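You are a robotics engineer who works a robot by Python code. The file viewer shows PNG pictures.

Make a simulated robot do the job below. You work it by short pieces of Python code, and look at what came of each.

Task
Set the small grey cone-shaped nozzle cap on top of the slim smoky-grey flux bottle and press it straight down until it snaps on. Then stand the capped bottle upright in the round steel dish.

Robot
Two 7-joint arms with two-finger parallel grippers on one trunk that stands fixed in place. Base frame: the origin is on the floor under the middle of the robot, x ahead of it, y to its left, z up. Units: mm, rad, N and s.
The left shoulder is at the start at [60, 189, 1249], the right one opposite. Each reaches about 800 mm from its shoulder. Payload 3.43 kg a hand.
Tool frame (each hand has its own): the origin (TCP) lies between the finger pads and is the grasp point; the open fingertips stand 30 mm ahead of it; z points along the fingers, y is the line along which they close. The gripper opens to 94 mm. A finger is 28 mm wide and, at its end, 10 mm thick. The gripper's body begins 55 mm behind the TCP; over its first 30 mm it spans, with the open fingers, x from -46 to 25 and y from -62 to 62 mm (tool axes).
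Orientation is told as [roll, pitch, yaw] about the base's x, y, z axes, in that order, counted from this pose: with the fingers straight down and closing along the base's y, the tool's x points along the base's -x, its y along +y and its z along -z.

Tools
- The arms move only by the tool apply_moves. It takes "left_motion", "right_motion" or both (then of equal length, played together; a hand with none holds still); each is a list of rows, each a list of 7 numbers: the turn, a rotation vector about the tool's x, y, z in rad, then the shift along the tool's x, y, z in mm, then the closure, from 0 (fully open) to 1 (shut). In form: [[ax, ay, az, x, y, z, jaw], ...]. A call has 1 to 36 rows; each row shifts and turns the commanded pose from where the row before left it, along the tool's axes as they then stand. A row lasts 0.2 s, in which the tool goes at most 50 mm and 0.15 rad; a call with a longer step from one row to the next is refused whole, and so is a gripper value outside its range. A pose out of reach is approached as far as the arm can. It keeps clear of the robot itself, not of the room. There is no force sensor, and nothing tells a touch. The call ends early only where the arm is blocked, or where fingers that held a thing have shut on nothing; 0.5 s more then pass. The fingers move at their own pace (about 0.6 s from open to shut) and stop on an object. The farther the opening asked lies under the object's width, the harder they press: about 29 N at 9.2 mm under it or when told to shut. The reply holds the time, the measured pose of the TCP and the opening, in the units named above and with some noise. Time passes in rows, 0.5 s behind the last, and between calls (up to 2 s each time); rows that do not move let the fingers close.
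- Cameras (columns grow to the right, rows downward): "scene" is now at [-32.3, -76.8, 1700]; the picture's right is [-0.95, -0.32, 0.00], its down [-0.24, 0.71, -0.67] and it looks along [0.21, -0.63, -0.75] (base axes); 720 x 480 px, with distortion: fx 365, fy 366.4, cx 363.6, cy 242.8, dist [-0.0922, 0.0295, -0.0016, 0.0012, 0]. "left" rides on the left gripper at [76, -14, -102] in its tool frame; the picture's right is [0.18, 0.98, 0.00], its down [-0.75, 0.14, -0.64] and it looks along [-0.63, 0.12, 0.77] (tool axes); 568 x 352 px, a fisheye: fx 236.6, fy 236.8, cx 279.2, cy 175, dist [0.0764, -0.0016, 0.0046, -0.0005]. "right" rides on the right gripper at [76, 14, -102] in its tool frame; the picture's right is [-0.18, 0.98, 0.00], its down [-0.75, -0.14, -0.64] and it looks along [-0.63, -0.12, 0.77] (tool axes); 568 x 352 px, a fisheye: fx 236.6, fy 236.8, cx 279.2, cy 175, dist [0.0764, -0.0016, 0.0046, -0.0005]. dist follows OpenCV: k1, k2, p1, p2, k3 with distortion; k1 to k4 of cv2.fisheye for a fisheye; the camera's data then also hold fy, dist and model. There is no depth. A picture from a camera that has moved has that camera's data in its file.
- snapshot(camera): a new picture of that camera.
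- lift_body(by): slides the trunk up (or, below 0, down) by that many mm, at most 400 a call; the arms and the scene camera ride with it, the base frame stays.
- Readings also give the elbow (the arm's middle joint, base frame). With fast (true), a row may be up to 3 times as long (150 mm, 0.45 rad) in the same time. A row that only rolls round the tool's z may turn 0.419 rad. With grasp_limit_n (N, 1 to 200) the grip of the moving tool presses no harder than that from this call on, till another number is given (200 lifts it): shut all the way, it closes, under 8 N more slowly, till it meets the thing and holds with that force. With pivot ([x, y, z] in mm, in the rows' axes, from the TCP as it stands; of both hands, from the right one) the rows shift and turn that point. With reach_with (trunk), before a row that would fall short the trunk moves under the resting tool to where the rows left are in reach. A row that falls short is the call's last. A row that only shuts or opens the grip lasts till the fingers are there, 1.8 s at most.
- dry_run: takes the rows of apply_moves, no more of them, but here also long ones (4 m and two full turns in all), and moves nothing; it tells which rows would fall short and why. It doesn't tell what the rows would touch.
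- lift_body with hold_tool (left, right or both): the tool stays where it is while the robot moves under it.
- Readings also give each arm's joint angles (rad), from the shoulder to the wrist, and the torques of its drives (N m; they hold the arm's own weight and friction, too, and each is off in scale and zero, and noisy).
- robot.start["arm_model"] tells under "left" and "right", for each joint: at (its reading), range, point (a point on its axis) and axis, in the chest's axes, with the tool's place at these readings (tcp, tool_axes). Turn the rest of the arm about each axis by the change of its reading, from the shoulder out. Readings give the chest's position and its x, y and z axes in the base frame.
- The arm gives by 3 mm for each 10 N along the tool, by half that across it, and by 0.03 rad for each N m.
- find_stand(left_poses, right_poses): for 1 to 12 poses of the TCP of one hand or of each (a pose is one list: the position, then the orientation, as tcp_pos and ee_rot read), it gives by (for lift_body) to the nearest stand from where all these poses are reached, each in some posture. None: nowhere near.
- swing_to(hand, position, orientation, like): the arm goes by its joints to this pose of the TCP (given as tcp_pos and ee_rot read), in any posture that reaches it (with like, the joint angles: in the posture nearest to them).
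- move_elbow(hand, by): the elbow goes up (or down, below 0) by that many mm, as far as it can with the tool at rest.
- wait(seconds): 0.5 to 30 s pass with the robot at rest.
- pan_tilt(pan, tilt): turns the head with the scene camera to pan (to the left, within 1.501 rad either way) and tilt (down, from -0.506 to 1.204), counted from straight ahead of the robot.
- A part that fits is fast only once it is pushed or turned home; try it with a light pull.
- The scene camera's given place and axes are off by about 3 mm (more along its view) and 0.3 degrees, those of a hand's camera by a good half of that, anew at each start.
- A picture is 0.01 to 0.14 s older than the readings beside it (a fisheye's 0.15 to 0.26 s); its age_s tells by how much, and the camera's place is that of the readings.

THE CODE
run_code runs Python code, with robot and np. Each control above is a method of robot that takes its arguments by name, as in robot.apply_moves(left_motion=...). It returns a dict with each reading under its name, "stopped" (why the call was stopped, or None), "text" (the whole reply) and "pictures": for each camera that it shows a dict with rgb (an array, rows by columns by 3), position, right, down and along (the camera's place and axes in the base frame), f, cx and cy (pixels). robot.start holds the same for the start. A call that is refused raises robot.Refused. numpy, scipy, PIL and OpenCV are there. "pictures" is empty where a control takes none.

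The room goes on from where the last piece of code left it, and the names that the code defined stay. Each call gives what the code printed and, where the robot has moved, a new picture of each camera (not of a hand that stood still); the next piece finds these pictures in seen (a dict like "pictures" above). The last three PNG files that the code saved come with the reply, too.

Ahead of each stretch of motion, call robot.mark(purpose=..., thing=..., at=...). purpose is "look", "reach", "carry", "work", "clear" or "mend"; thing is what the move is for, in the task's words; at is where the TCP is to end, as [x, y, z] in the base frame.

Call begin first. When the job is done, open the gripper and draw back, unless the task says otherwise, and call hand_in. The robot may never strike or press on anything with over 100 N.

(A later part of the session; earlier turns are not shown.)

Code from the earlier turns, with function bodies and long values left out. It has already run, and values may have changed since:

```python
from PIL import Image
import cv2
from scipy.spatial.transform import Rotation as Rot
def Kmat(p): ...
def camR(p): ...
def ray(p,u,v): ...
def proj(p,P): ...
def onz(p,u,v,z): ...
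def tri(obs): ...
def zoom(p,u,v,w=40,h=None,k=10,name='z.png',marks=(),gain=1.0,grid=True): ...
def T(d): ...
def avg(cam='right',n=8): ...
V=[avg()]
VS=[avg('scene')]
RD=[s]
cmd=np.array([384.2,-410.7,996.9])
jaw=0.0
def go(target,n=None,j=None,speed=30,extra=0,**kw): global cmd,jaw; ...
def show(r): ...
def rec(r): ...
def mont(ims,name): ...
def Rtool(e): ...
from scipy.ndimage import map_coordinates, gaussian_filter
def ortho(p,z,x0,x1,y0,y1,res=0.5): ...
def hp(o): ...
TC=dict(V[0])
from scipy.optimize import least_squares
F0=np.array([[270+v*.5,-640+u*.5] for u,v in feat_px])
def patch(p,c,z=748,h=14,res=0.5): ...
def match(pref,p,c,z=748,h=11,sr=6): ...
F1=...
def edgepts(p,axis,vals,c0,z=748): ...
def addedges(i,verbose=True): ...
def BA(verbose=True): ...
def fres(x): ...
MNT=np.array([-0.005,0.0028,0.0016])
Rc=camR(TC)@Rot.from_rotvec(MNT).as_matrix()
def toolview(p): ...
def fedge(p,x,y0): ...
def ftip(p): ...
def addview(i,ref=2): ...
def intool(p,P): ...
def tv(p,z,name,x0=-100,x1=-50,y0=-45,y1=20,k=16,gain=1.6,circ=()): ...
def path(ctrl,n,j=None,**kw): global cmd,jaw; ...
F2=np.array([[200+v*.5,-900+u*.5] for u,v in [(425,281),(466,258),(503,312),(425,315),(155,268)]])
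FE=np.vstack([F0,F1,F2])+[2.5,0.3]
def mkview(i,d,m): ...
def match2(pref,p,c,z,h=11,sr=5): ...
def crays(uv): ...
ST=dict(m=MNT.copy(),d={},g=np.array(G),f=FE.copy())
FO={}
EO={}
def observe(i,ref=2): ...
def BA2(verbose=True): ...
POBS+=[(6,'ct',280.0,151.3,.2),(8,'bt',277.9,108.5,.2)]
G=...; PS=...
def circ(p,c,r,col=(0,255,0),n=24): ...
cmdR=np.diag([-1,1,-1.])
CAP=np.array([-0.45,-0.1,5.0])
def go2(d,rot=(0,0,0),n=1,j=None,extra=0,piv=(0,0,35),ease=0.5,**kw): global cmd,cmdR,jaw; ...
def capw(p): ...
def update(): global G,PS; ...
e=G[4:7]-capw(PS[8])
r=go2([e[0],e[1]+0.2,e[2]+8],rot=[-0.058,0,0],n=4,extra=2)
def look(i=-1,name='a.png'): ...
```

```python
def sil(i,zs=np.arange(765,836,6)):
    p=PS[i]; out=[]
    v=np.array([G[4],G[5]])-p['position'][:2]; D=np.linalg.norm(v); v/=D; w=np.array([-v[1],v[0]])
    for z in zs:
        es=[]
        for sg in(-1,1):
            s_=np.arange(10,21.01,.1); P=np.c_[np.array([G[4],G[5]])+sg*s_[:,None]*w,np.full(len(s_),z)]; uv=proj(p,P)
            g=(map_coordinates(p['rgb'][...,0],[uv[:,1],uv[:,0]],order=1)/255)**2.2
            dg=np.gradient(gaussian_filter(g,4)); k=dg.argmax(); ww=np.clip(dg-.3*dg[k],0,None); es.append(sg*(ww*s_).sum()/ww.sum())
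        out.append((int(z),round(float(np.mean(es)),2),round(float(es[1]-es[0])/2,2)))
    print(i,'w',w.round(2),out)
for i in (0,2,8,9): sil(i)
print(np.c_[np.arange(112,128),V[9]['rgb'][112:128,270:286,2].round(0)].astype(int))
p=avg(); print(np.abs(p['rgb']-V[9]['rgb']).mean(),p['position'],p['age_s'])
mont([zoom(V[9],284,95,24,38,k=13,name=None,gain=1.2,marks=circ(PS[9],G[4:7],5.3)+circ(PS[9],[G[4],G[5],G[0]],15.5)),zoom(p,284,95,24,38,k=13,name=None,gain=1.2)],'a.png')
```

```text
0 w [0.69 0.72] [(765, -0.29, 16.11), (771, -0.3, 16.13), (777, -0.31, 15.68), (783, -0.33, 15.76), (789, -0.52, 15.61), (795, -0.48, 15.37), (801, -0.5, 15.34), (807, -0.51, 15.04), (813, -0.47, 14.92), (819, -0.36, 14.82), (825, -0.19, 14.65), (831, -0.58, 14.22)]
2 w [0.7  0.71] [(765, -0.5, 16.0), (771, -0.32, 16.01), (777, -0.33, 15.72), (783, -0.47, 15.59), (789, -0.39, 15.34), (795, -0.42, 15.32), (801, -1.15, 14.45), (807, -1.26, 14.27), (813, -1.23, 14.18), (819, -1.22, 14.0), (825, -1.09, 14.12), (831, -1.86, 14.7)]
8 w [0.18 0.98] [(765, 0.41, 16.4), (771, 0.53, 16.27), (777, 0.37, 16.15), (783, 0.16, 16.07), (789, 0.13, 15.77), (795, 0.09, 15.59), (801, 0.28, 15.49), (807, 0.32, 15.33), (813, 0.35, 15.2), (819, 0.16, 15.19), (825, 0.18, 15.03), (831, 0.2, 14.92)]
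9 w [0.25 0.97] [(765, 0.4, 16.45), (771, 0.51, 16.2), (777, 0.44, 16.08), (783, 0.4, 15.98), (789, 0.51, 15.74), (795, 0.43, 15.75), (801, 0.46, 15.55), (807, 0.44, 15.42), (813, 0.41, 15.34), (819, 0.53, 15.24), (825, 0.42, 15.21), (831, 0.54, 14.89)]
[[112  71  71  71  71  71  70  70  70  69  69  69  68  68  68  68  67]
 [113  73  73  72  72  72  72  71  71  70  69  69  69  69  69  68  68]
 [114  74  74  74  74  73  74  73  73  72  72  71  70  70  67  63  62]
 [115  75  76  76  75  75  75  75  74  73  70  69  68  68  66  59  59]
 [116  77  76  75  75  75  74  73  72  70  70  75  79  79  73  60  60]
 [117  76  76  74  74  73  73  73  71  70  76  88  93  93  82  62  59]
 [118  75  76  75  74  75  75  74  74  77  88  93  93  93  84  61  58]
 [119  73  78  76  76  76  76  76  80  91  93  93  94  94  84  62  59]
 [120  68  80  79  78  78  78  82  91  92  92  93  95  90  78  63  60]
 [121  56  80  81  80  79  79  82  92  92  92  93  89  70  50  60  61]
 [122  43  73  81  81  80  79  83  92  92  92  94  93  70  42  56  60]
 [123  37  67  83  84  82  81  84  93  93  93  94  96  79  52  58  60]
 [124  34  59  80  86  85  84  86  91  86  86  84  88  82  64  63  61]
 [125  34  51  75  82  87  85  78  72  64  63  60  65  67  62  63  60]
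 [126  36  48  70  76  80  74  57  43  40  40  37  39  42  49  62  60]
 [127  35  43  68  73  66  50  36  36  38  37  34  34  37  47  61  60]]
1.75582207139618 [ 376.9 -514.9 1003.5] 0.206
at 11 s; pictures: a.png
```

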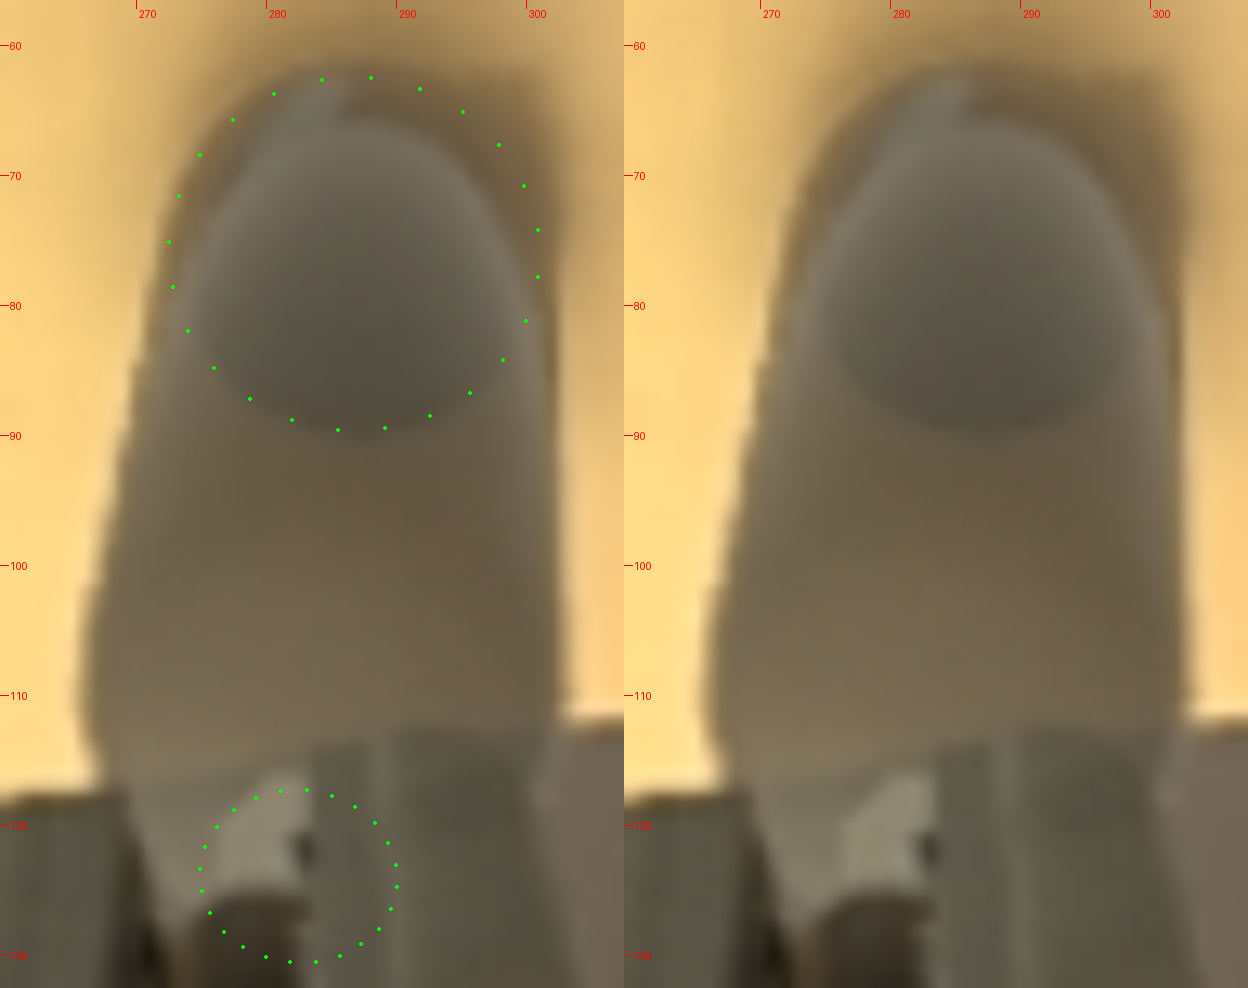

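```python
SO={}
def silobs(i,zs):
    p=PS[i]; SO[i]=[]
    c=np.array([G[4],G[5]]); v=c-p['position'][:2]; v/=np.linalg.norm(v); w=np.array([-v[1],v[0]])
    for z in zs:
        es=[]
        for sg in(-1,1):
            s_=np.arange(10,21.01,.1); uv=proj(p,np.c_[c+sg*s_[:,None]*w,np.full(len(s_),z)])
            g=(map_coordinates(p['rgb'][...,0],[uv[:,1],uv[:,0]],order=1)/255)**2.2
            dg=np.gradient(gaussian_filter(g,4)); k=dg.argmax(); ww=np.clip(dg-.3*dg[k],0,None); es.append(sg*(ww*s_).sum()/ww.sum())
        SO[i].append(proj(p,np.r_[c+np.mean(es)*w,z])[0])
silobs(0,np.arange(771,826,9));silobs(2,np.arange(768,796,6));silobs(8,np.arange(777,832,9));silobs(9,np.arange(777,832,9))
# far features, tracked from view 2
gray=lambda p: np.log(p['rgb'].mean(-1).clip(3)).astype(np.float32)
mask=np.zeros((352,568),np.uint8); cv2.circle(mask,(279,175),268,255,-1)
cv2.fillPoly(mask,[np.array([(92,352),(98,280),(122,205),(165,150),(195,118),(345,92),(400,110),(440,165),(466,225),(490,352)])],0); mask[:8]=0;mask[-8:]=0
def okmask(i):
    m=mask.copy(); c=V[i]['rgb']; tb=cv2.dilate((((c[...,0]-c[...,2])>55)&(c[...,0]>150)).astype(np.uint8),np.ones((15,15),np.uint8)); m[tb>0]=0; return m
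g2=gray(V[2]); CP=cv2.goodFeaturesToTrack(g2,90,0.002,9,mask=okmask(2),blockSize=5)[:,0]
def warp_patch(i,k,depth,h=7,s=0):
    u,v=CP[k]; uu,vv=np.meshgrid(np.arange(-h-s,h+s+.1,.5)+u,np.arange(-h-s,h+s+.1,.5)+v)
    d=crays(np.c_[uu.ravel(),vv.ravel()])@PS[2]['R'].T; d0=PS[2]['R']@crays([[u,v]])[0]
    X0=PS[2]['position']+d0*depth
    if X0[2]<60: P=PS[2]['position']+d*(depth*d0[2]/d[:,2])[:,None]
    else: P=PS[2]['position']+d*depth
    uv=proj(PS[i],P); return map_coordinates(GR[i],[uv[:,1],uv[:,0]],order=1).reshape(uu.shape).astype(np.float32),uv.reshape(uu.shape+(2,))
GR={i:gray(V[i]) for i in range(len(V))}; OK={i:okmask(i) for i in range(len(V))}
def vis(i,uv): return 0<=uv[0]<567 and 0<=uv[1]<351 and OK[i][int(uv[1]),int(uv[0])]>0
DEP=[]
for k in range(len(CP)):
    t=warp_patch(2,k,1000)[0]; best=(-1,0)
    for dep in 1/np.linspace(1/600,1/2600,40):
        sc=[]
        for i in (1,3,8):
            a,uv=warp_patch(i,k,dep)
            if vis(i,uv[14,14]): sc.append(np.corrcoef(a.ravel(),t.ravel())[0,1])
        if len(sc)>=2 and np.mean(sc)>best[0]: best=(np.mean(sc),dep)
    DEP.append(best)
XO={}
def farobs(i):
    GR[i]=gray(V[i]);OK[i]=okmask(i);XO[i]=[]
    for k in range(len(CP)):
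        if DEP[k][0]<0.85: continue
        t=warp_patch(2,k,DEP[k][1])[0]; a,uv=warp_patch(i,k,DEP[k][1],s=3)
        if not vis(i,uv[20,20]): continue
        m=cv2.matchTemplate(a,t,cv2.TM_CCOEFF_NORMED).astype(float); ii,j=np.unravel_index(m.argmax(),m.shape)
        if m.max()<0.92 or ii in(0,12) or j in(0,12): continue
        gx=(m[ii+1,j]-m[ii-1,j])/2;gy=(m[ii,j+1]-m[ii,j-1])/2;c=(m[ii+1,j+1]-m[ii+1,j-1]-m[ii-1,j+1]+m[ii-1,j-1])/4
        H=np.array([[m[ii+1,j]-2*m[ii,j]+m[ii-1,j],c],[c,m[ii,j+1]-2*m[ii,j]+m[ii,j-1]]]); ev=np.linalg.eigvalsh(-H)
        if ev[0]<0.12*ev[1]: continue
        d=-np.linalg.solve(H,[gx,gy]); q=[[ii+d[0]+14],[j+d[1]+14]]
        XO[i].append((k,np.array([map_coordinates(uv[...,0],q,order=1)[0],map_coordinates(uv[...,1],q,order=1)[0]])))
for i in range(len(V)): farobs(i)
print({i:len(XO[i]) for i in XO})
POBS=[o for o in POBS if o[1]!='bb']+[(9,'bt',283.4,123.1,.5)]
ST['k']=np.zeros(3)
def BA2(verbose=True):
    n=len(V); R0=np.array([camR(v) for v in V]); p0=np.array([v['position'] for v in V])
    tcp=np.array([r_['right_tcp_pos'] for r_ in RD]); Rt=np.array([Rtool(r_['right_ee_rot']) for r_ in RD])
    fi=np.array([i for i in FO for o in FO[i]]);fk=np.array([o[0] for i in FO for o in FO[i]]);fr=crays([o[1] for i in FO for o in FO[i]]);fw=np.array([o[2] for i in FO for o in FO[i]])
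    ei=np.array([i for i in EO for o in EO[i]]);ea=np.array([o[0] for i in EO for o in EO[i]]);er=crays([o[1] for i in EO for o in EO[i]])
    si=np.array([i for i in SO for o in SO[i]]);sr=crays([o for i in SO for o in SO[i]])
    cnt=np.bincount([o[0] for i in XO for o in XO[i]],minlength=len(CP))
    xo=[(i,o[0],o[1]) for i in XO for o in XO[i] if cnt[o[0]]>=3]; xi=np.array([o[0] for o in xo]); _,xk=np.unique([o[1] for o in xo],return_inverse=True); xr=crays([o[2] for o in xo])
    pr=crays([o[2:4] for o in POBS])
    def res(x):
        m=x[:3];D=x[3:3+6*n].reshape(n,6);g=x[3+6*n:17+6*n];f=x[17+6*n:].reshape(-1,2);zt=g[0]
        R=Rot.from_rotvec(D[:,3:]).as_matrix()@R0@Rot.from_rotvec(m).as_matrix();pos=p0+D[:,:3]
        out=[m/0.003,(g[11:14]-[76,14,-102])/2,(D[:,:3]/1.1).ravel(),(D[:,3:]/0.002).ravel(),((pos-tcp-Rt@g[11:14])/1.1).ravel(),((f-FE)/20).ravel()]
        d=np.einsum('nij,nj->ni',R[fi],fr);P=pos[fi]+d*((zt-pos[fi,2])/d[:,2])[:,None]
        out.append(np.einsum('nij,nj->ni',fw,P[:,:2]-f[fk]).ravel())
        d=np.einsum('nij,nj->ni',R[ei],er);t=(zt-pos[ei,2])/d[:,2];P=pos[ei]+d*t[:,None]
        out.append(np.where(ea==0,P[:,0]-g[7]-g[8]*(P[:,1]+500),P[:,1]-g[9]-g[10]*(P[:,0]-420))/t*245/0.25)
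        d=np.einsum('nij,nj->ni',R[si],sr);e=g[4:6]-pos[si,:2]
        out.append((d[:,0]*e[:,1]-d[:,1]*e[:,0])/np.hypot(d[:,0],d[:,1])/0.25)
        d=np.einsum('nij,nj->ni',R[xi],xr);M=np.eye(3)-d[:,:,None]*d[:,None,:];A=np.zeros((xk.max()+1,3,3));b=np.zeros((xk.max()+1,3))
        np.add.at(A,xk,M);np.add.at(b,xk,np.einsum('nij,nj->ni',M,pos[xi]));X=np.linalg.solve(A,b[...,None])[...,0]
        e=X[xk]-pos[xi]; out.append(((e/np.linalg.norm(e,axis=1)[:,None]-d)*260/0.25).ravel())
        pt={'ct':[g[1],g[2],g[3]],'cb':[g[1],g[2],zt],'bt':[g[4],g[5],g[6]],'bb':[g[4],g[5],zt]}
        for o,rr in zip(POBS,pr):
            c=R[o[0]].T@(np.array(pt[o[1]])-pos[o[0]]); out.append((c/np.linalg.norm(c)-rr)*245/o[4])
        res.parts=out
        return np.concatenate(out)
    x0=np.concatenate([ST['m']]+[ST['d'].get(i,np.zeros(6)) for i in range(n)]+[ST['g'],ST['f'].ravel()])
    sol=least_squares(res,x0,loss='soft_l1',f_scale=1.5,x_scale='jac'); x=sol.x; res(x)
    ST.update(m=x[:3],d={i:x[3+6*i:9+6*i] for i in range(n)},g=x[3+6*n:17+6*n],f=x[17+6*n:].reshape(-1,2))
    ps=[mkview(i,ST['d'][i],ST['m']) for i in range(n)]; g=ST['g']
    if verbose:
        print('mount',x[:3].round(4),'rms',[res.parts[k].std().round(2) for k in(6,7,8,9)])
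        print('g',g.round(2).tolist())
        for i in range(n): print(i,len(FO[i]),len(EO[i]),ST['d'][i][:3].round(2),ST['d'][i][3:].round(4),'ft',ftip(ps[i]).round(2))
        zt=g[0];pt={'ct':[g[1],g[2],g[3]],'cb':[g[1],g[2],zt],'bt':[g[4],g[5],g[6]],'bb':[g[4],g[5],zt]}
        print([(i,a,(proj(ps[i],pt[a])[0]-[u,v]).round(2).tolist()) for i,a,u,v,_ in POBS])
    return ps,g
PS,G=BA2()
for i in (6,7): print(i,'cap base in tool',intool(PS[i],[G[1],G[2],G[0]]))
for i in (8,9): print(i,'top-cap',G[4:7]-capw(PS[i]))
```

```text
{0: 8, 1: 18, 2: 32, 3: 12, 4: 9, 5: 8, 6: 8, 7: 7, 8: 19, 9: 17}
mount [-0.0063 -0.0005 -0.0006] rms [np.float64(0.87), np.float64(0.5), np.float64(0.42), np.float64(0.23)]
g [746.92, 401.73, -420.57, 772.04, 454.4, -535.53, 857.19, 501.63, -0.0, -301.16, 0.0, 75.94, 14.21, -103.06]
0 28 43 [ 0.15  0.06 -0.09] [-0.0008  0.0001  0.0012] ft [ 387.12 -410.08 1065.8 ]
1 29 39 [ 0.43 -0.31  0.14] [-0.0012 -0.0015 -0.0014] ft [ 386.87 -410.7   966.51]
2 31 33 [ 0.38 -1.57 -0.1 ] [-0.0004 -0.0006 -0.0006] ft [ 402.65 -420.41  869.78]
3 22 26 [-1.23 -2.67 -0.82] [ 0.0035  0.0018 -0.0005] ft [ 401.32 -420.05  781.85]
4 19 18 [0.02 0.09 2.31] [-0.0034  0.0059 -0.0002] ft [ 401.66 -418.97  754.33]
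5 18 18 [0.39 0.61 0.45] [-0.0005 -0.0011 -0.    ] ft [ 402.04 -419.14  752.89]
6 16 18 [-0.06  1.11  0.1 ] [-0.0014 -0.0004  0.0001] ft [ 401.9  -420.43  752.55]
7 19 18 [0.17 0.58 0.09] [ 0.0006 -0.0025  0.0009] ft [ 402.32 -421.65  751.95]
8 18 38 [-1.57  3.44 -0.81] [0.0046 0.0011 0.0008] ft [ 453.75 -533.82  901.82]
9 15 37 [ 0.75 -1.09 -0.92] [ 0.0004 -0.002  -0.0001] ft [ 456.2  -537.37  869.16]
[(0, 'ct', [-0.06, -0.06]), (1, 'ct', [0.07, -0.16]), (2, 'ct', [-0.15, -0.15]), (3, 'ct', [-0.03, -0.16]), (0, 'cb', [-0.05, 0.29]), (1, 'cb', [-0.15, 0.01]), (2, 'cb', [-0.17, 0.13]), (3, 'cb', [0.04, 0.23]), (0, 'bt', [0.09, -0.23]), (2, 'bt', [-0.18, 0.16]), (4, 'ct', [-0.01, 0.06]), (4, 'cb', [0.41, 0.02]), (6, 'ct', [0.08, 0.1]), (8, 'bt', [-0.15, -0.39]), (9, 'bt', [-0.19, 0.08])]
6 cap base in tool [ 0.19370155 -0.12987327  5.62407841]
7 cap base in tool [0.60958572 1.08087667 5.02486449]
8 top-cap [  0.2160268   -1.62070857 -39.62695955]
9 top-cap [-2.2511071   2.23316336 -6.9775883 ]
at 11 s; pictures: none, as the robot has not moved
```

```python
def update(sil_=True):
    global PS,G
    i=len(V)-1
    for it in range(2):
        observe(i)
        if it:
            farobs(i)
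            if sil_: silobs(i,np.arange(777,826,8))
        PS,G=BA2(False)
    p=PS[i]; Rt=p['R']@Rc.T
    print('view',i,'feat',len(FO[i]),len(EO[i]),len(XO[i]),'d',ST['d'][i][:3].round(2),ST['d'][i][3:].round(4),'cap',capw(p).round(2),'top-cap',(G[4:7]-capw(p)).round(2),'cap axis',(Rt@[0,-0.054,-1]).round(3))
r=go2([-2.0,2.2,-3],n=2,extra=2); rec(r); update(); look()
print(np.c_[np.arange(114,130),V[-1]['rgb'][114:130,270:286,2].round(0)].astype(int))
```

```text
stopped None t 11.4 cmd [ 452.4 -534.7  896.1] tcp [451.5, -534.1, 899.1] [-0.056, -0.002, -0.001] w 7.6
  q [0.703, 0.88, 0.443, 0.963, -0.056, 0.817, -0.667] tau [-0.32, -11.03, -11.11, -5.76, -0.09, -0.06, 0.0] chest [1.0, -1.1, 1149.6]
  view 10 [ 375.6 -513.  1001.3] [ 0.633  -0.1599 -0.7575] [ 0.1848  0.9814 -0.0527]
view 10 feat 15 37 17 d [ 0.29 -0.48 -1.41] [-0.0013 -0.0004  0.0002] cap [ 454.99 -535.49  861.57] top-cap [-0.67 -0.06 -4.26] cap axis [-0.003  0.006  1.001]
[[114  69  69  69  68  69  68  67  67  68  67  66  67  67  66  61  61]
 [115  70  70  70  69  69  69  68  68  68  67  67  67  69  68  60  59]
 [116  72  71  71  70  71  70  70  69  69  69  68  68  71  69  60  60]
 [117  74  74  72  72  72  71  72  70  69  69  68  68  68  67  60  60]
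 [118  73  76  74  74  72  72  71  69  68  67  65  65  65  64  61  60]
 [119  70  74  73  70  69  67  67  66  65  64  64  64  66  64  62  61]
 [120  62  73  73  72  70  68  68  66  68  66  66  66  61  56  63  61]
 [121  52  74  76  74  72  70  70  73  89  91  92  85  62  43  62  61]
 [122  42  69  76  74  74  79  86  88  94  95  96  95  71  42  56  61]
 [123  36  62  75  76  81  90  94  95  95  95  96  98  81  54  59  61]
 [124  34  57  76  78  86  94  96  94  87  87  85  90  83  66  63  61]
 [125  34  55  77  84  91  92  86  75  66  65  61  67  68  64  64  61]
 [126  35  54  80  92  92  80  60  45  40  40  39  40  44  51  63  60]
 [127  33  47  78  90  78  54  36  36  37  38  36  36  38  48  61  60]
 [128  28  27  58  72  58  38  32  36  37  37  34  36  45  59  62  59]
 [129  26  18  43  55  46  34  32  36  36  34  32  32  41  56  62  59]]
at 11 s; pictures: scene, a.png
```

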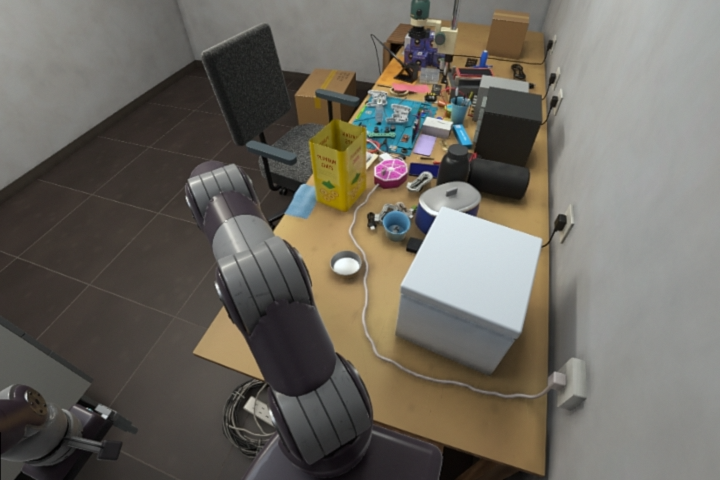

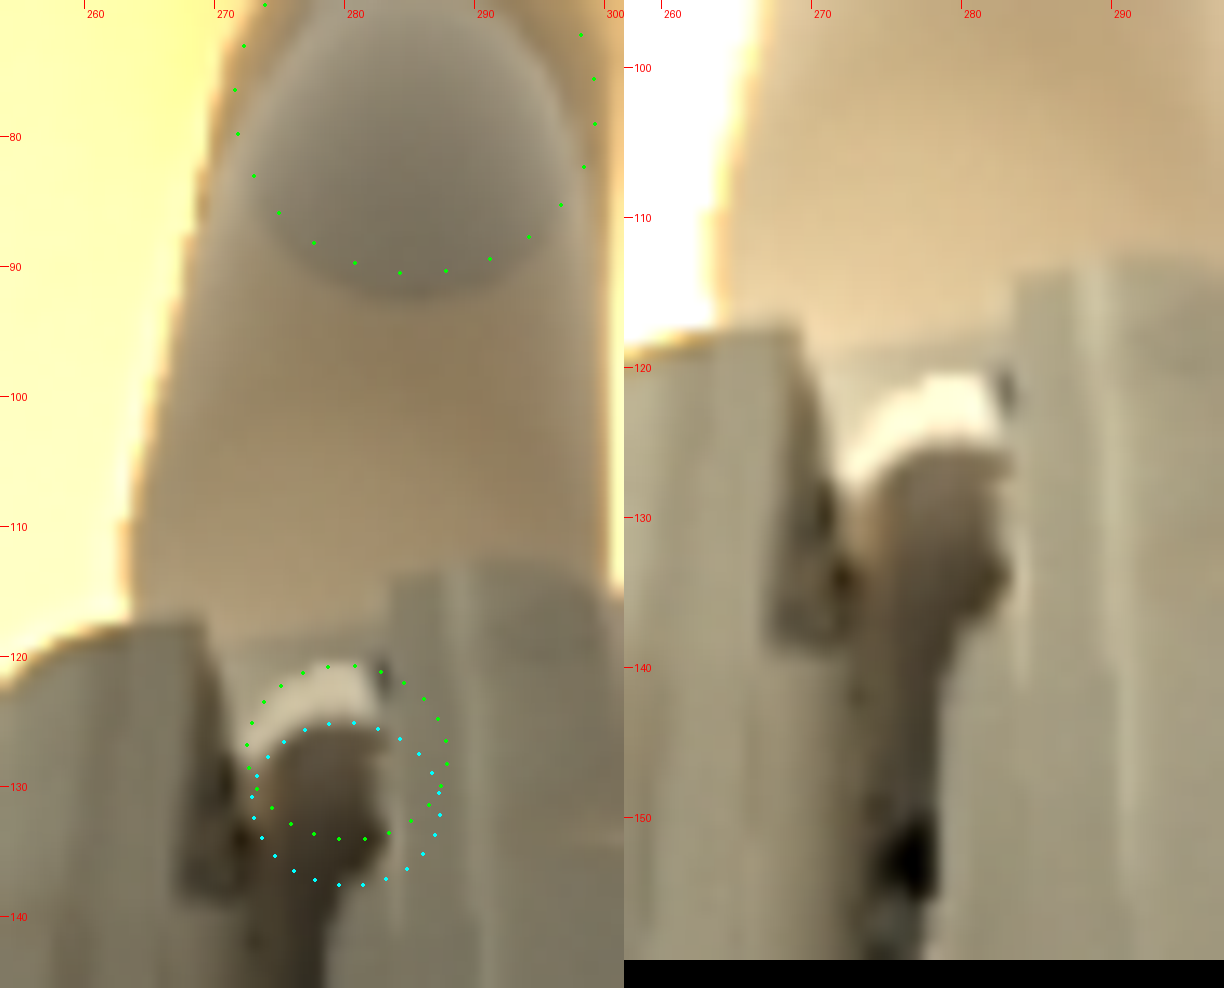

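```python
AM=robot.start['arm_model']['right']
def fk(q):
    R=np.eye(3);t=np.zeros(3);ax=[];pt=[]
    for k in range(7):
        a=np.array(AM['axis'][k]);p=np.array(AM['point'][k]); ax.append(R@a);pt.append(R@p+t)
        Rk=Rot.from_rotvec(a*(q[k]-AM['at'][k])).as_matrix(); t=t+R@(p-Rk@p); R=R@Rk
    return R@np.array(AM['tcp'])+t,np.array(ax),np.array(pt)
tau0=np.mean([RD[i]['right_joint torques'] for i in(9,10)],0)
def force(r):
    P,ax,pt=fk(r['right_joint angles']); P=P+[0,0,-35]; J=np.cross(ax,P-pt)/1000; w=1/np.array([.25,.4,.3,.25,.05,.06,.05])
    F=np.linalg.lstsq(-J*w[:,None],(np.array(r['right_joint torques'])-tau0)*w,rcond=None)[0]; print('  force on hand',F.round(1)); return F
r=go2([-0.4,0,-5.5],n=3,extra=1); force(r); rec(r); update(False); look(); sil(len(V)-1)
```

```text
stopped None t 12.3 cmd [ 452.  -534.7  890.6] tcp [451.5, -533.3, 895.5] [-0.058, -0.004, -0.001] w 7.6
  q [0.705, 0.887, 0.445, 0.962, -0.058, 0.808, -0.667] tau [-0.28, -9.71, -9.36, -4.66, -0.11, -0.04, 0.0] chest [0.5, -0.6, 1149.7]
  force on hand [0.2 0.1 3.8]
  view 11 [ 374.5 -512.7  997. ] [ 0.6328 -0.1614 -0.7574] [ 0.1837  0.9814 -0.0557]
view 11 feat 15 36 16 d [ 0.67 -0.87 -0.54] [ 0.0012 -0.0014 -0.0009] cap [ 454.35 -535.67  858.2 ] top-cap [-0.2   0.26 -0.7 ] cap axis [-0.003  0.006  1.001]
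11 w [0.27 0.96] [(765, 0.17, 16.2), (771, 0.14, 16.2), (777, 0.15, 16.1), (783, 0.25, 15.86), (789, 0.09, 15.84), (795, 0.19, 15.55), (801, 0.11, 15.45), (807, 0.14, 15.29), (813, 0.07, 15.25), (819, 0.16, 15.07), (825, 0.11, 15.02), (831, 0.09, 14.69)]
at 12 s; pictures: scene, right, a.png
```

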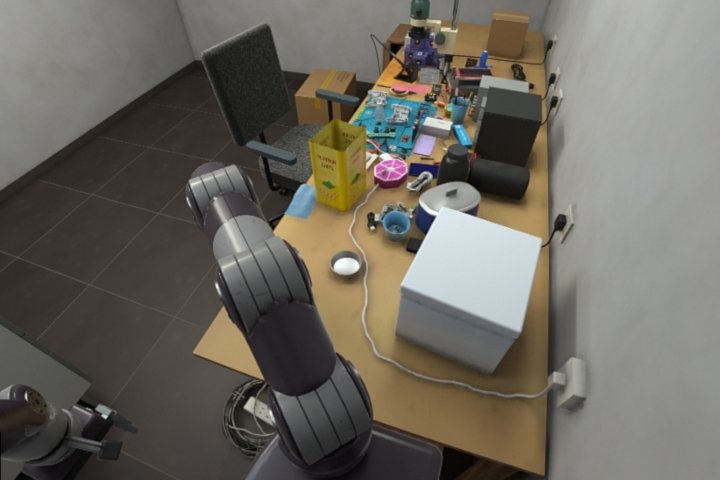

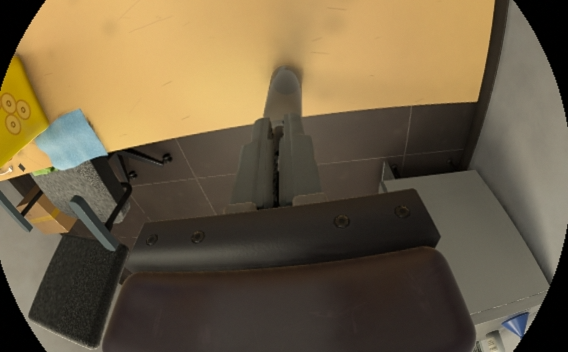

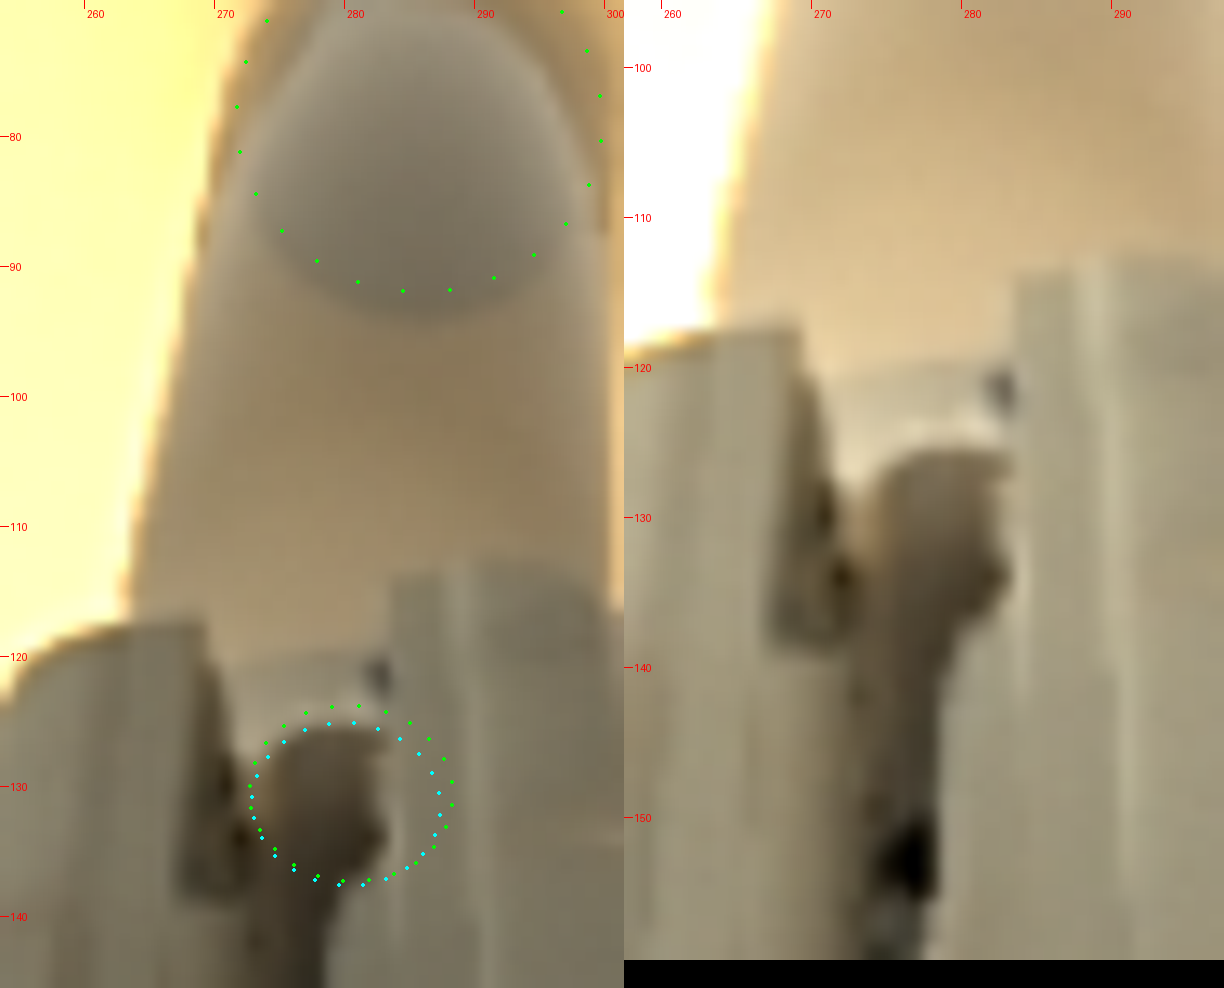

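```python
robot.mark(purpose='work',thing='nozzle cap',at=[452,-534,892])
r=go2([0,0,-5],n=3,extra=1); force(r); rec(r); update(False); look(); sil(len(V)-1)
```

```text
stopped None t 13.2 cmd [ 452.  -534.7  885.6] tcp [451.4, -533.4, 893.5] [-0.059, -0.004, 0.001] w 7.6
  q [0.705, 0.897, 0.442, 0.953, -0.058, 0.808, -0.667] tau [-0.75, -6.77, -5.75, -2.57, -0.09, -0.24, 0.08] chest [0.5, -1.1, 1149.8]
  force on hand [-0.7  0.6 12.3]
  view 12 [ 375.6 -513.8  996.3] [ 0.6347 -0.1627 -0.7554] [ 0.1846  0.9812 -0.0562]
view 12 feat 15 36 17 d [-0.36  0.13 -1.15] [-0.0004 -0.0013  0.0002] cap [ 454.8  -536.13  857.16] top-cap [-0.64  0.7   0.44] cap axis [-0.006  0.009  1.001]
12 w [0.27 0.96] [(765, -0.21, 16.11), (771, -0.12, 15.93), (777, -0.25, 15.96), (783, -0.13, 15.73), (789, -0.25, 15.72), (795, -0.29, 15.45), (801, -0.38, 15.38), (807, -0.34, 15.22), (813, -0.4, 15.2), (819, -0.29, 15.0), (825, -0.33, 14.97), (831, -0.43, 14.73)]
at 13 s; pictures: scene, a.png
```

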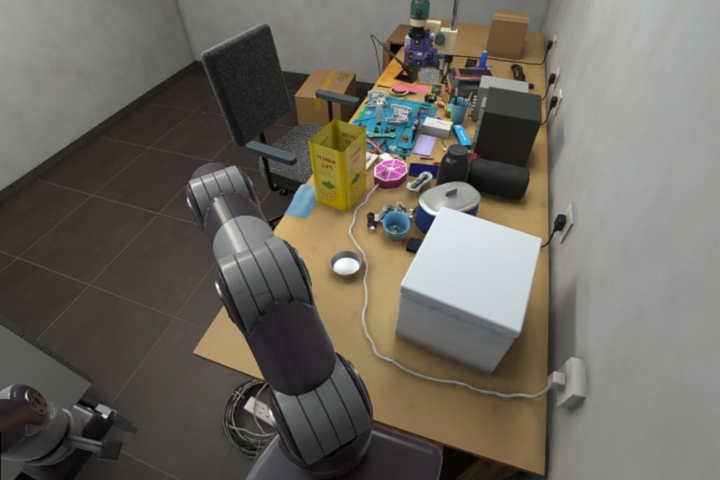

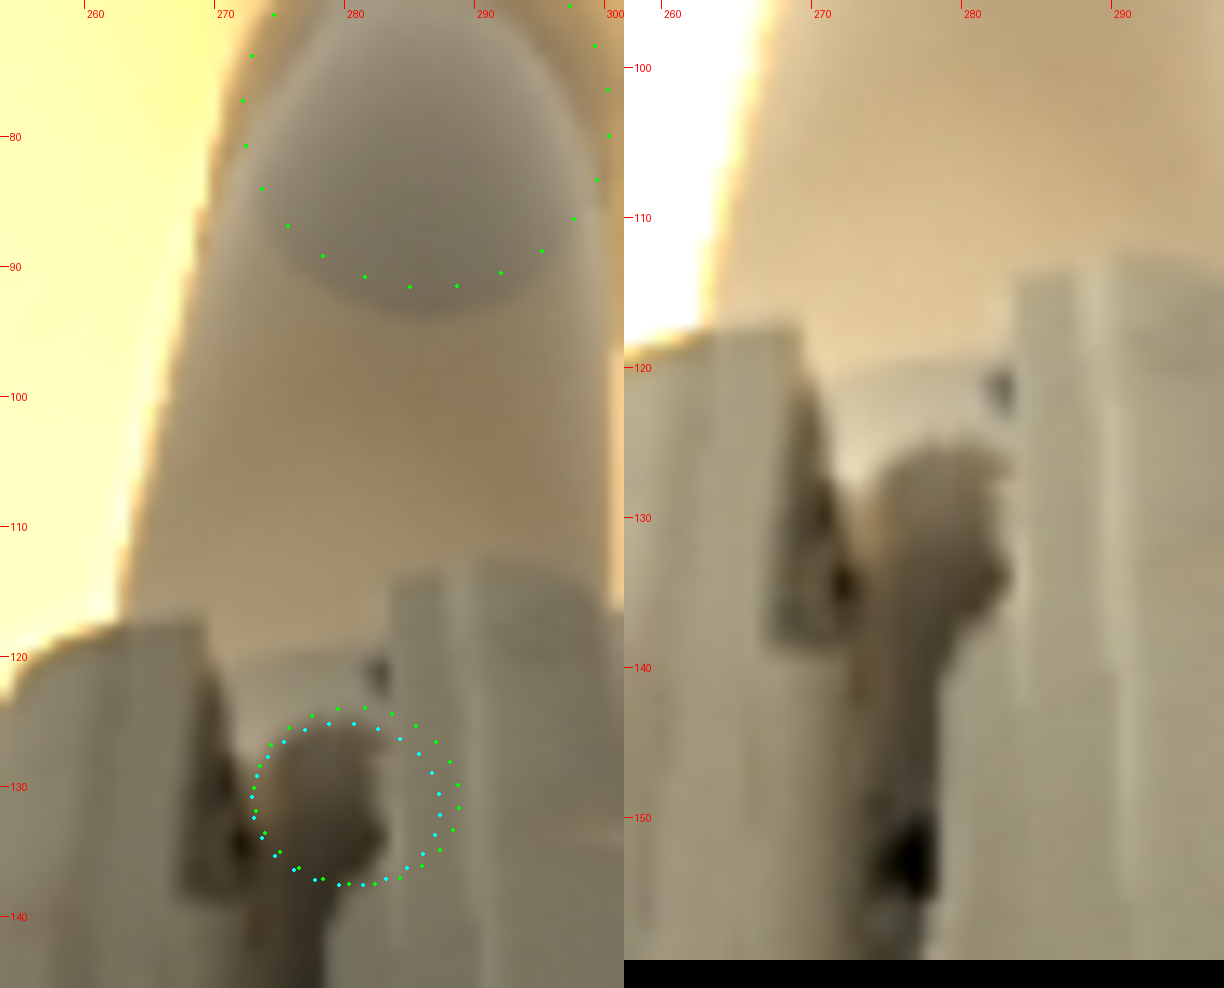

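```python
r=go2([-0.6,0.6,-5.5],n=3,extra=1); force(r); rec(r); update(False); look(); sil(len(V)-1)
```

```text
stopped None t 14.1 cmd [ 451.4 -534.1  880.1] tcp [451.2, -533.0, 893.4] [-0.064, -0.008, -0.001] w 7.6
  q [0.705, 0.899, 0.443, 0.951, -0.059, 0.801, -0.665] tau [-0.35, -4.12, -1.34, 0.51, 0.09, -0.25, -0.02] chest [0.5, 0.2, 1149.3]
  force on hand [-0.9  0.4 21.5]
  view 13 [ 375.1 -512.9  994.4] [ 0.6375 -0.1659 -0.7524] [ 0.1843  0.981  -0.0601]
view 13 feat 15 36 19 d [0.11 0.15 0.29] [ 0.0005 -0.0002 -0.0006] cap [ 455.1  -535.77  856.98] top-cap [-1.03  0.3   0.64] cap axis [-0.008  0.013  1.001]
13 w [0.28 0.96] [(765, -0.05, 16.09), (771, 0.02, 15.97), (777, -0.07, 15.97), (783, 0.06, 15.73), (789, -0.11, 15.64), (795, -0.01, 15.44), (801, -0.06, 15.32), (807, -0.01, 15.19), (813, -0.05, 15.16), (819, 0.07, 14.97), (825, 0.0, 14.97), (831, -0.12, 14.61)]
at 14 s; pictures: scene, a.png
```

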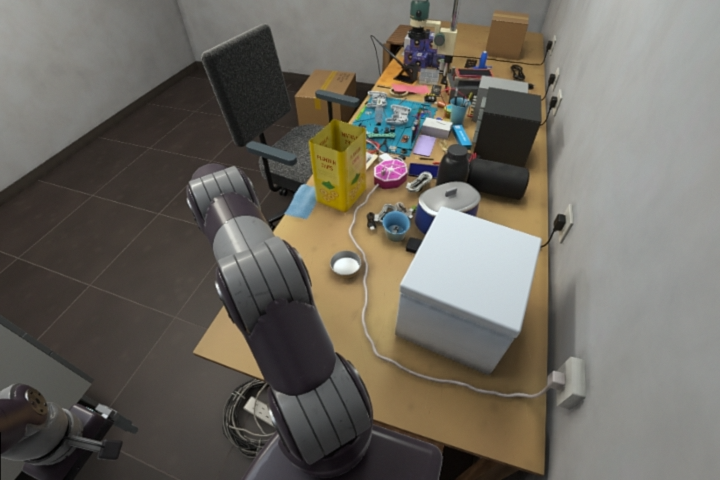

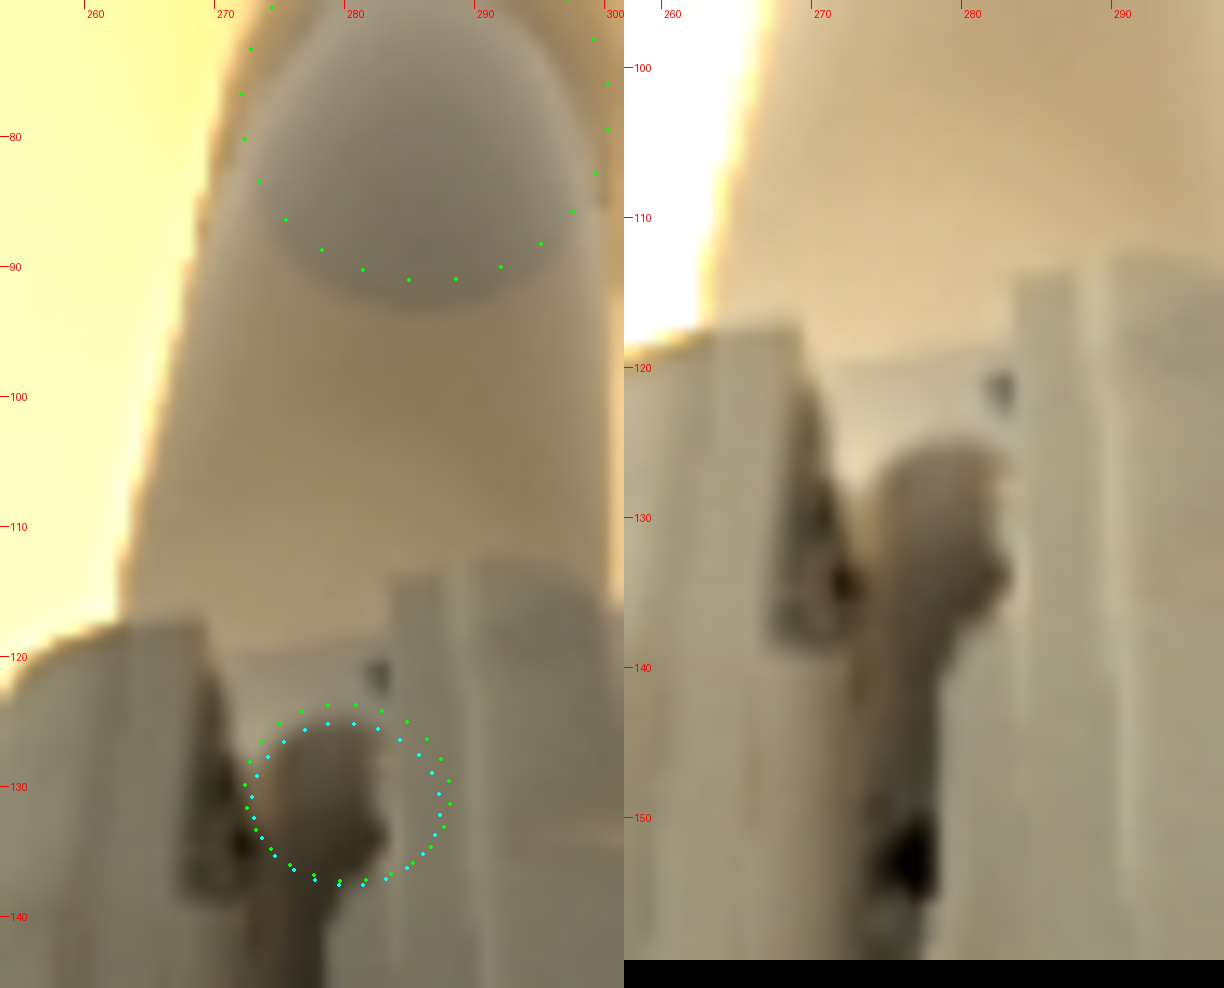

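```python
robot.mark(purpose='work',thing='nozzle cap',at=[452,-534.7,904])
r=go2([0.6,-0.6,24],n=4,extra=1); force(r); rec(r); update(False); look()
mont([zoom(V[i],284,100,28,48,k=10,name=None,gain=1.3) for i in(12,len(V)-1)],'b.png')
```

```text
stopped None t 15.2 cmd [ 452.  -534.7  904.1] tcp [451.1, -534.2, 907.6] [-0.055, -0.002, 0.0] w 7.6
  q [0.705, 0.862, 0.438, 0.972, -0.056, 0.831, -0.668] tau [-0.17, -11.2, -11.14, -5.73, -0.08, -0.08, -0.02] chest [1.5, -1.9, 1149.1]
  force on hand [-0.  0.  0.]
  view 14 [ 375.8 -515.1 1009.8] [ 0.6307 -0.1605 -0.7592] [ 0.1843  0.9814 -0.0543]
view 14 feat 15 38 18 d [-0.75  1.29 -1.11] [-0.0002 -0.0032  0.0004] cap [ 454.17 -535.89  870.39] top-cap [ -0.     0.24 -12.72] cap axis [-0.003  0.006  1.001]
at 15 s; pictures: scene, right, a.png, b.png
```

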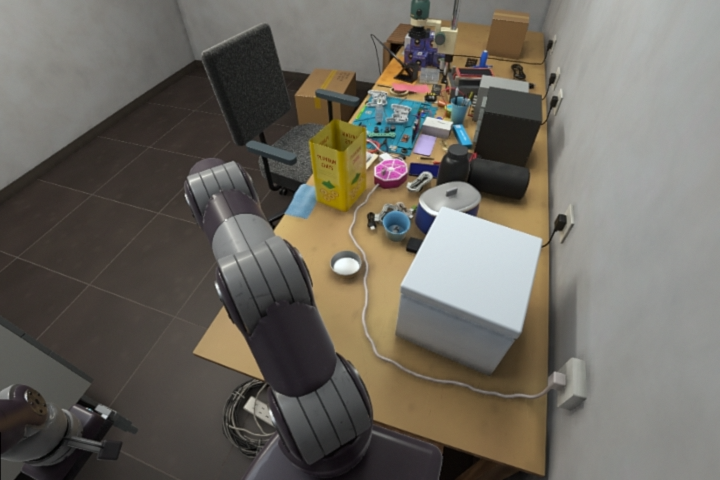

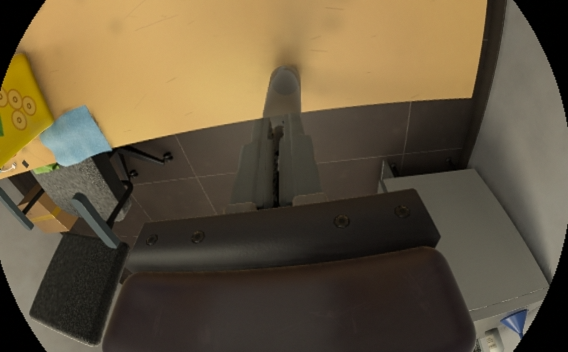

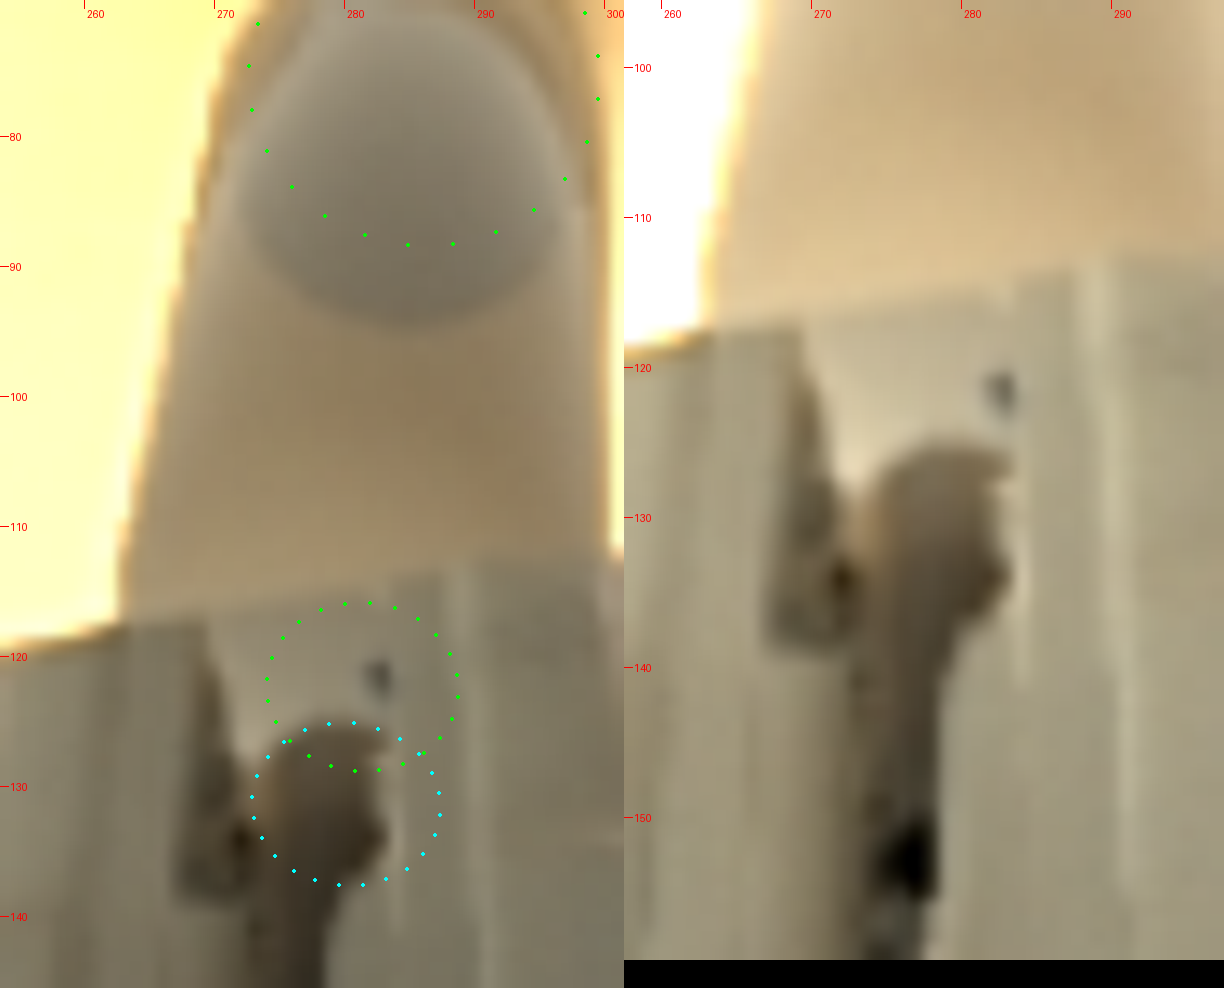

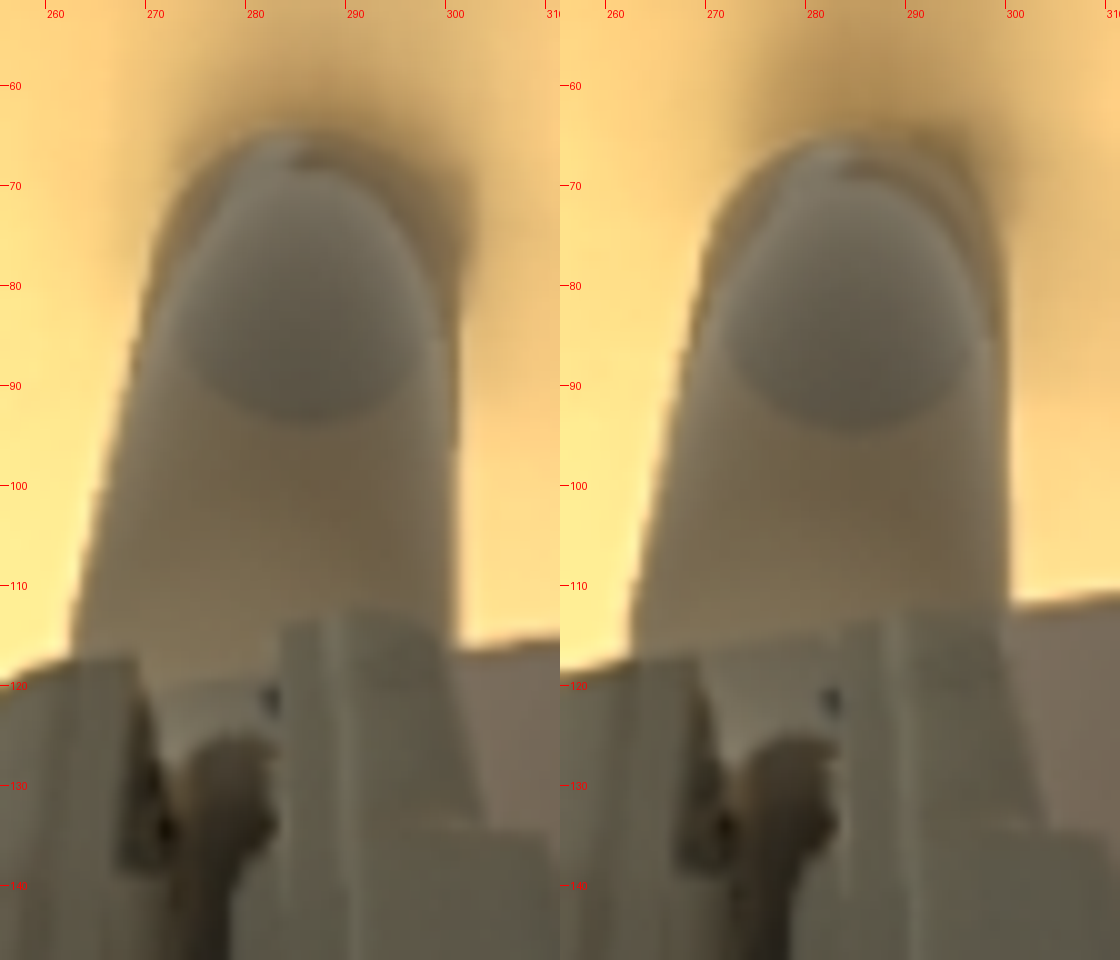

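```python
print('box',tri([(VS[0],397.5,309),(VS[1],400.5,287)]),tri([(VS[0],436,234.5),(VS[1],439,208)]))
mont([zoom(V[0],114,20,30,22,k=11,name=None),zoom(V[1],82,22,30,24,k=11,name=None)],'a.png')
mont([zoom(V[2],42,25,28,26,k=11,name=None),zoom(VS[1],346,266,24,22,k=13,name=None)],'b.png')
```

```text
box (array([  43.73615412, -581.28634301,  880.45633614]), [0.21, 0.21]) (array([   0.56708923, -799.58115707,  957.33352918]), [3.19, 3.19])
at 15 s; pictures: a.png, b.png
```

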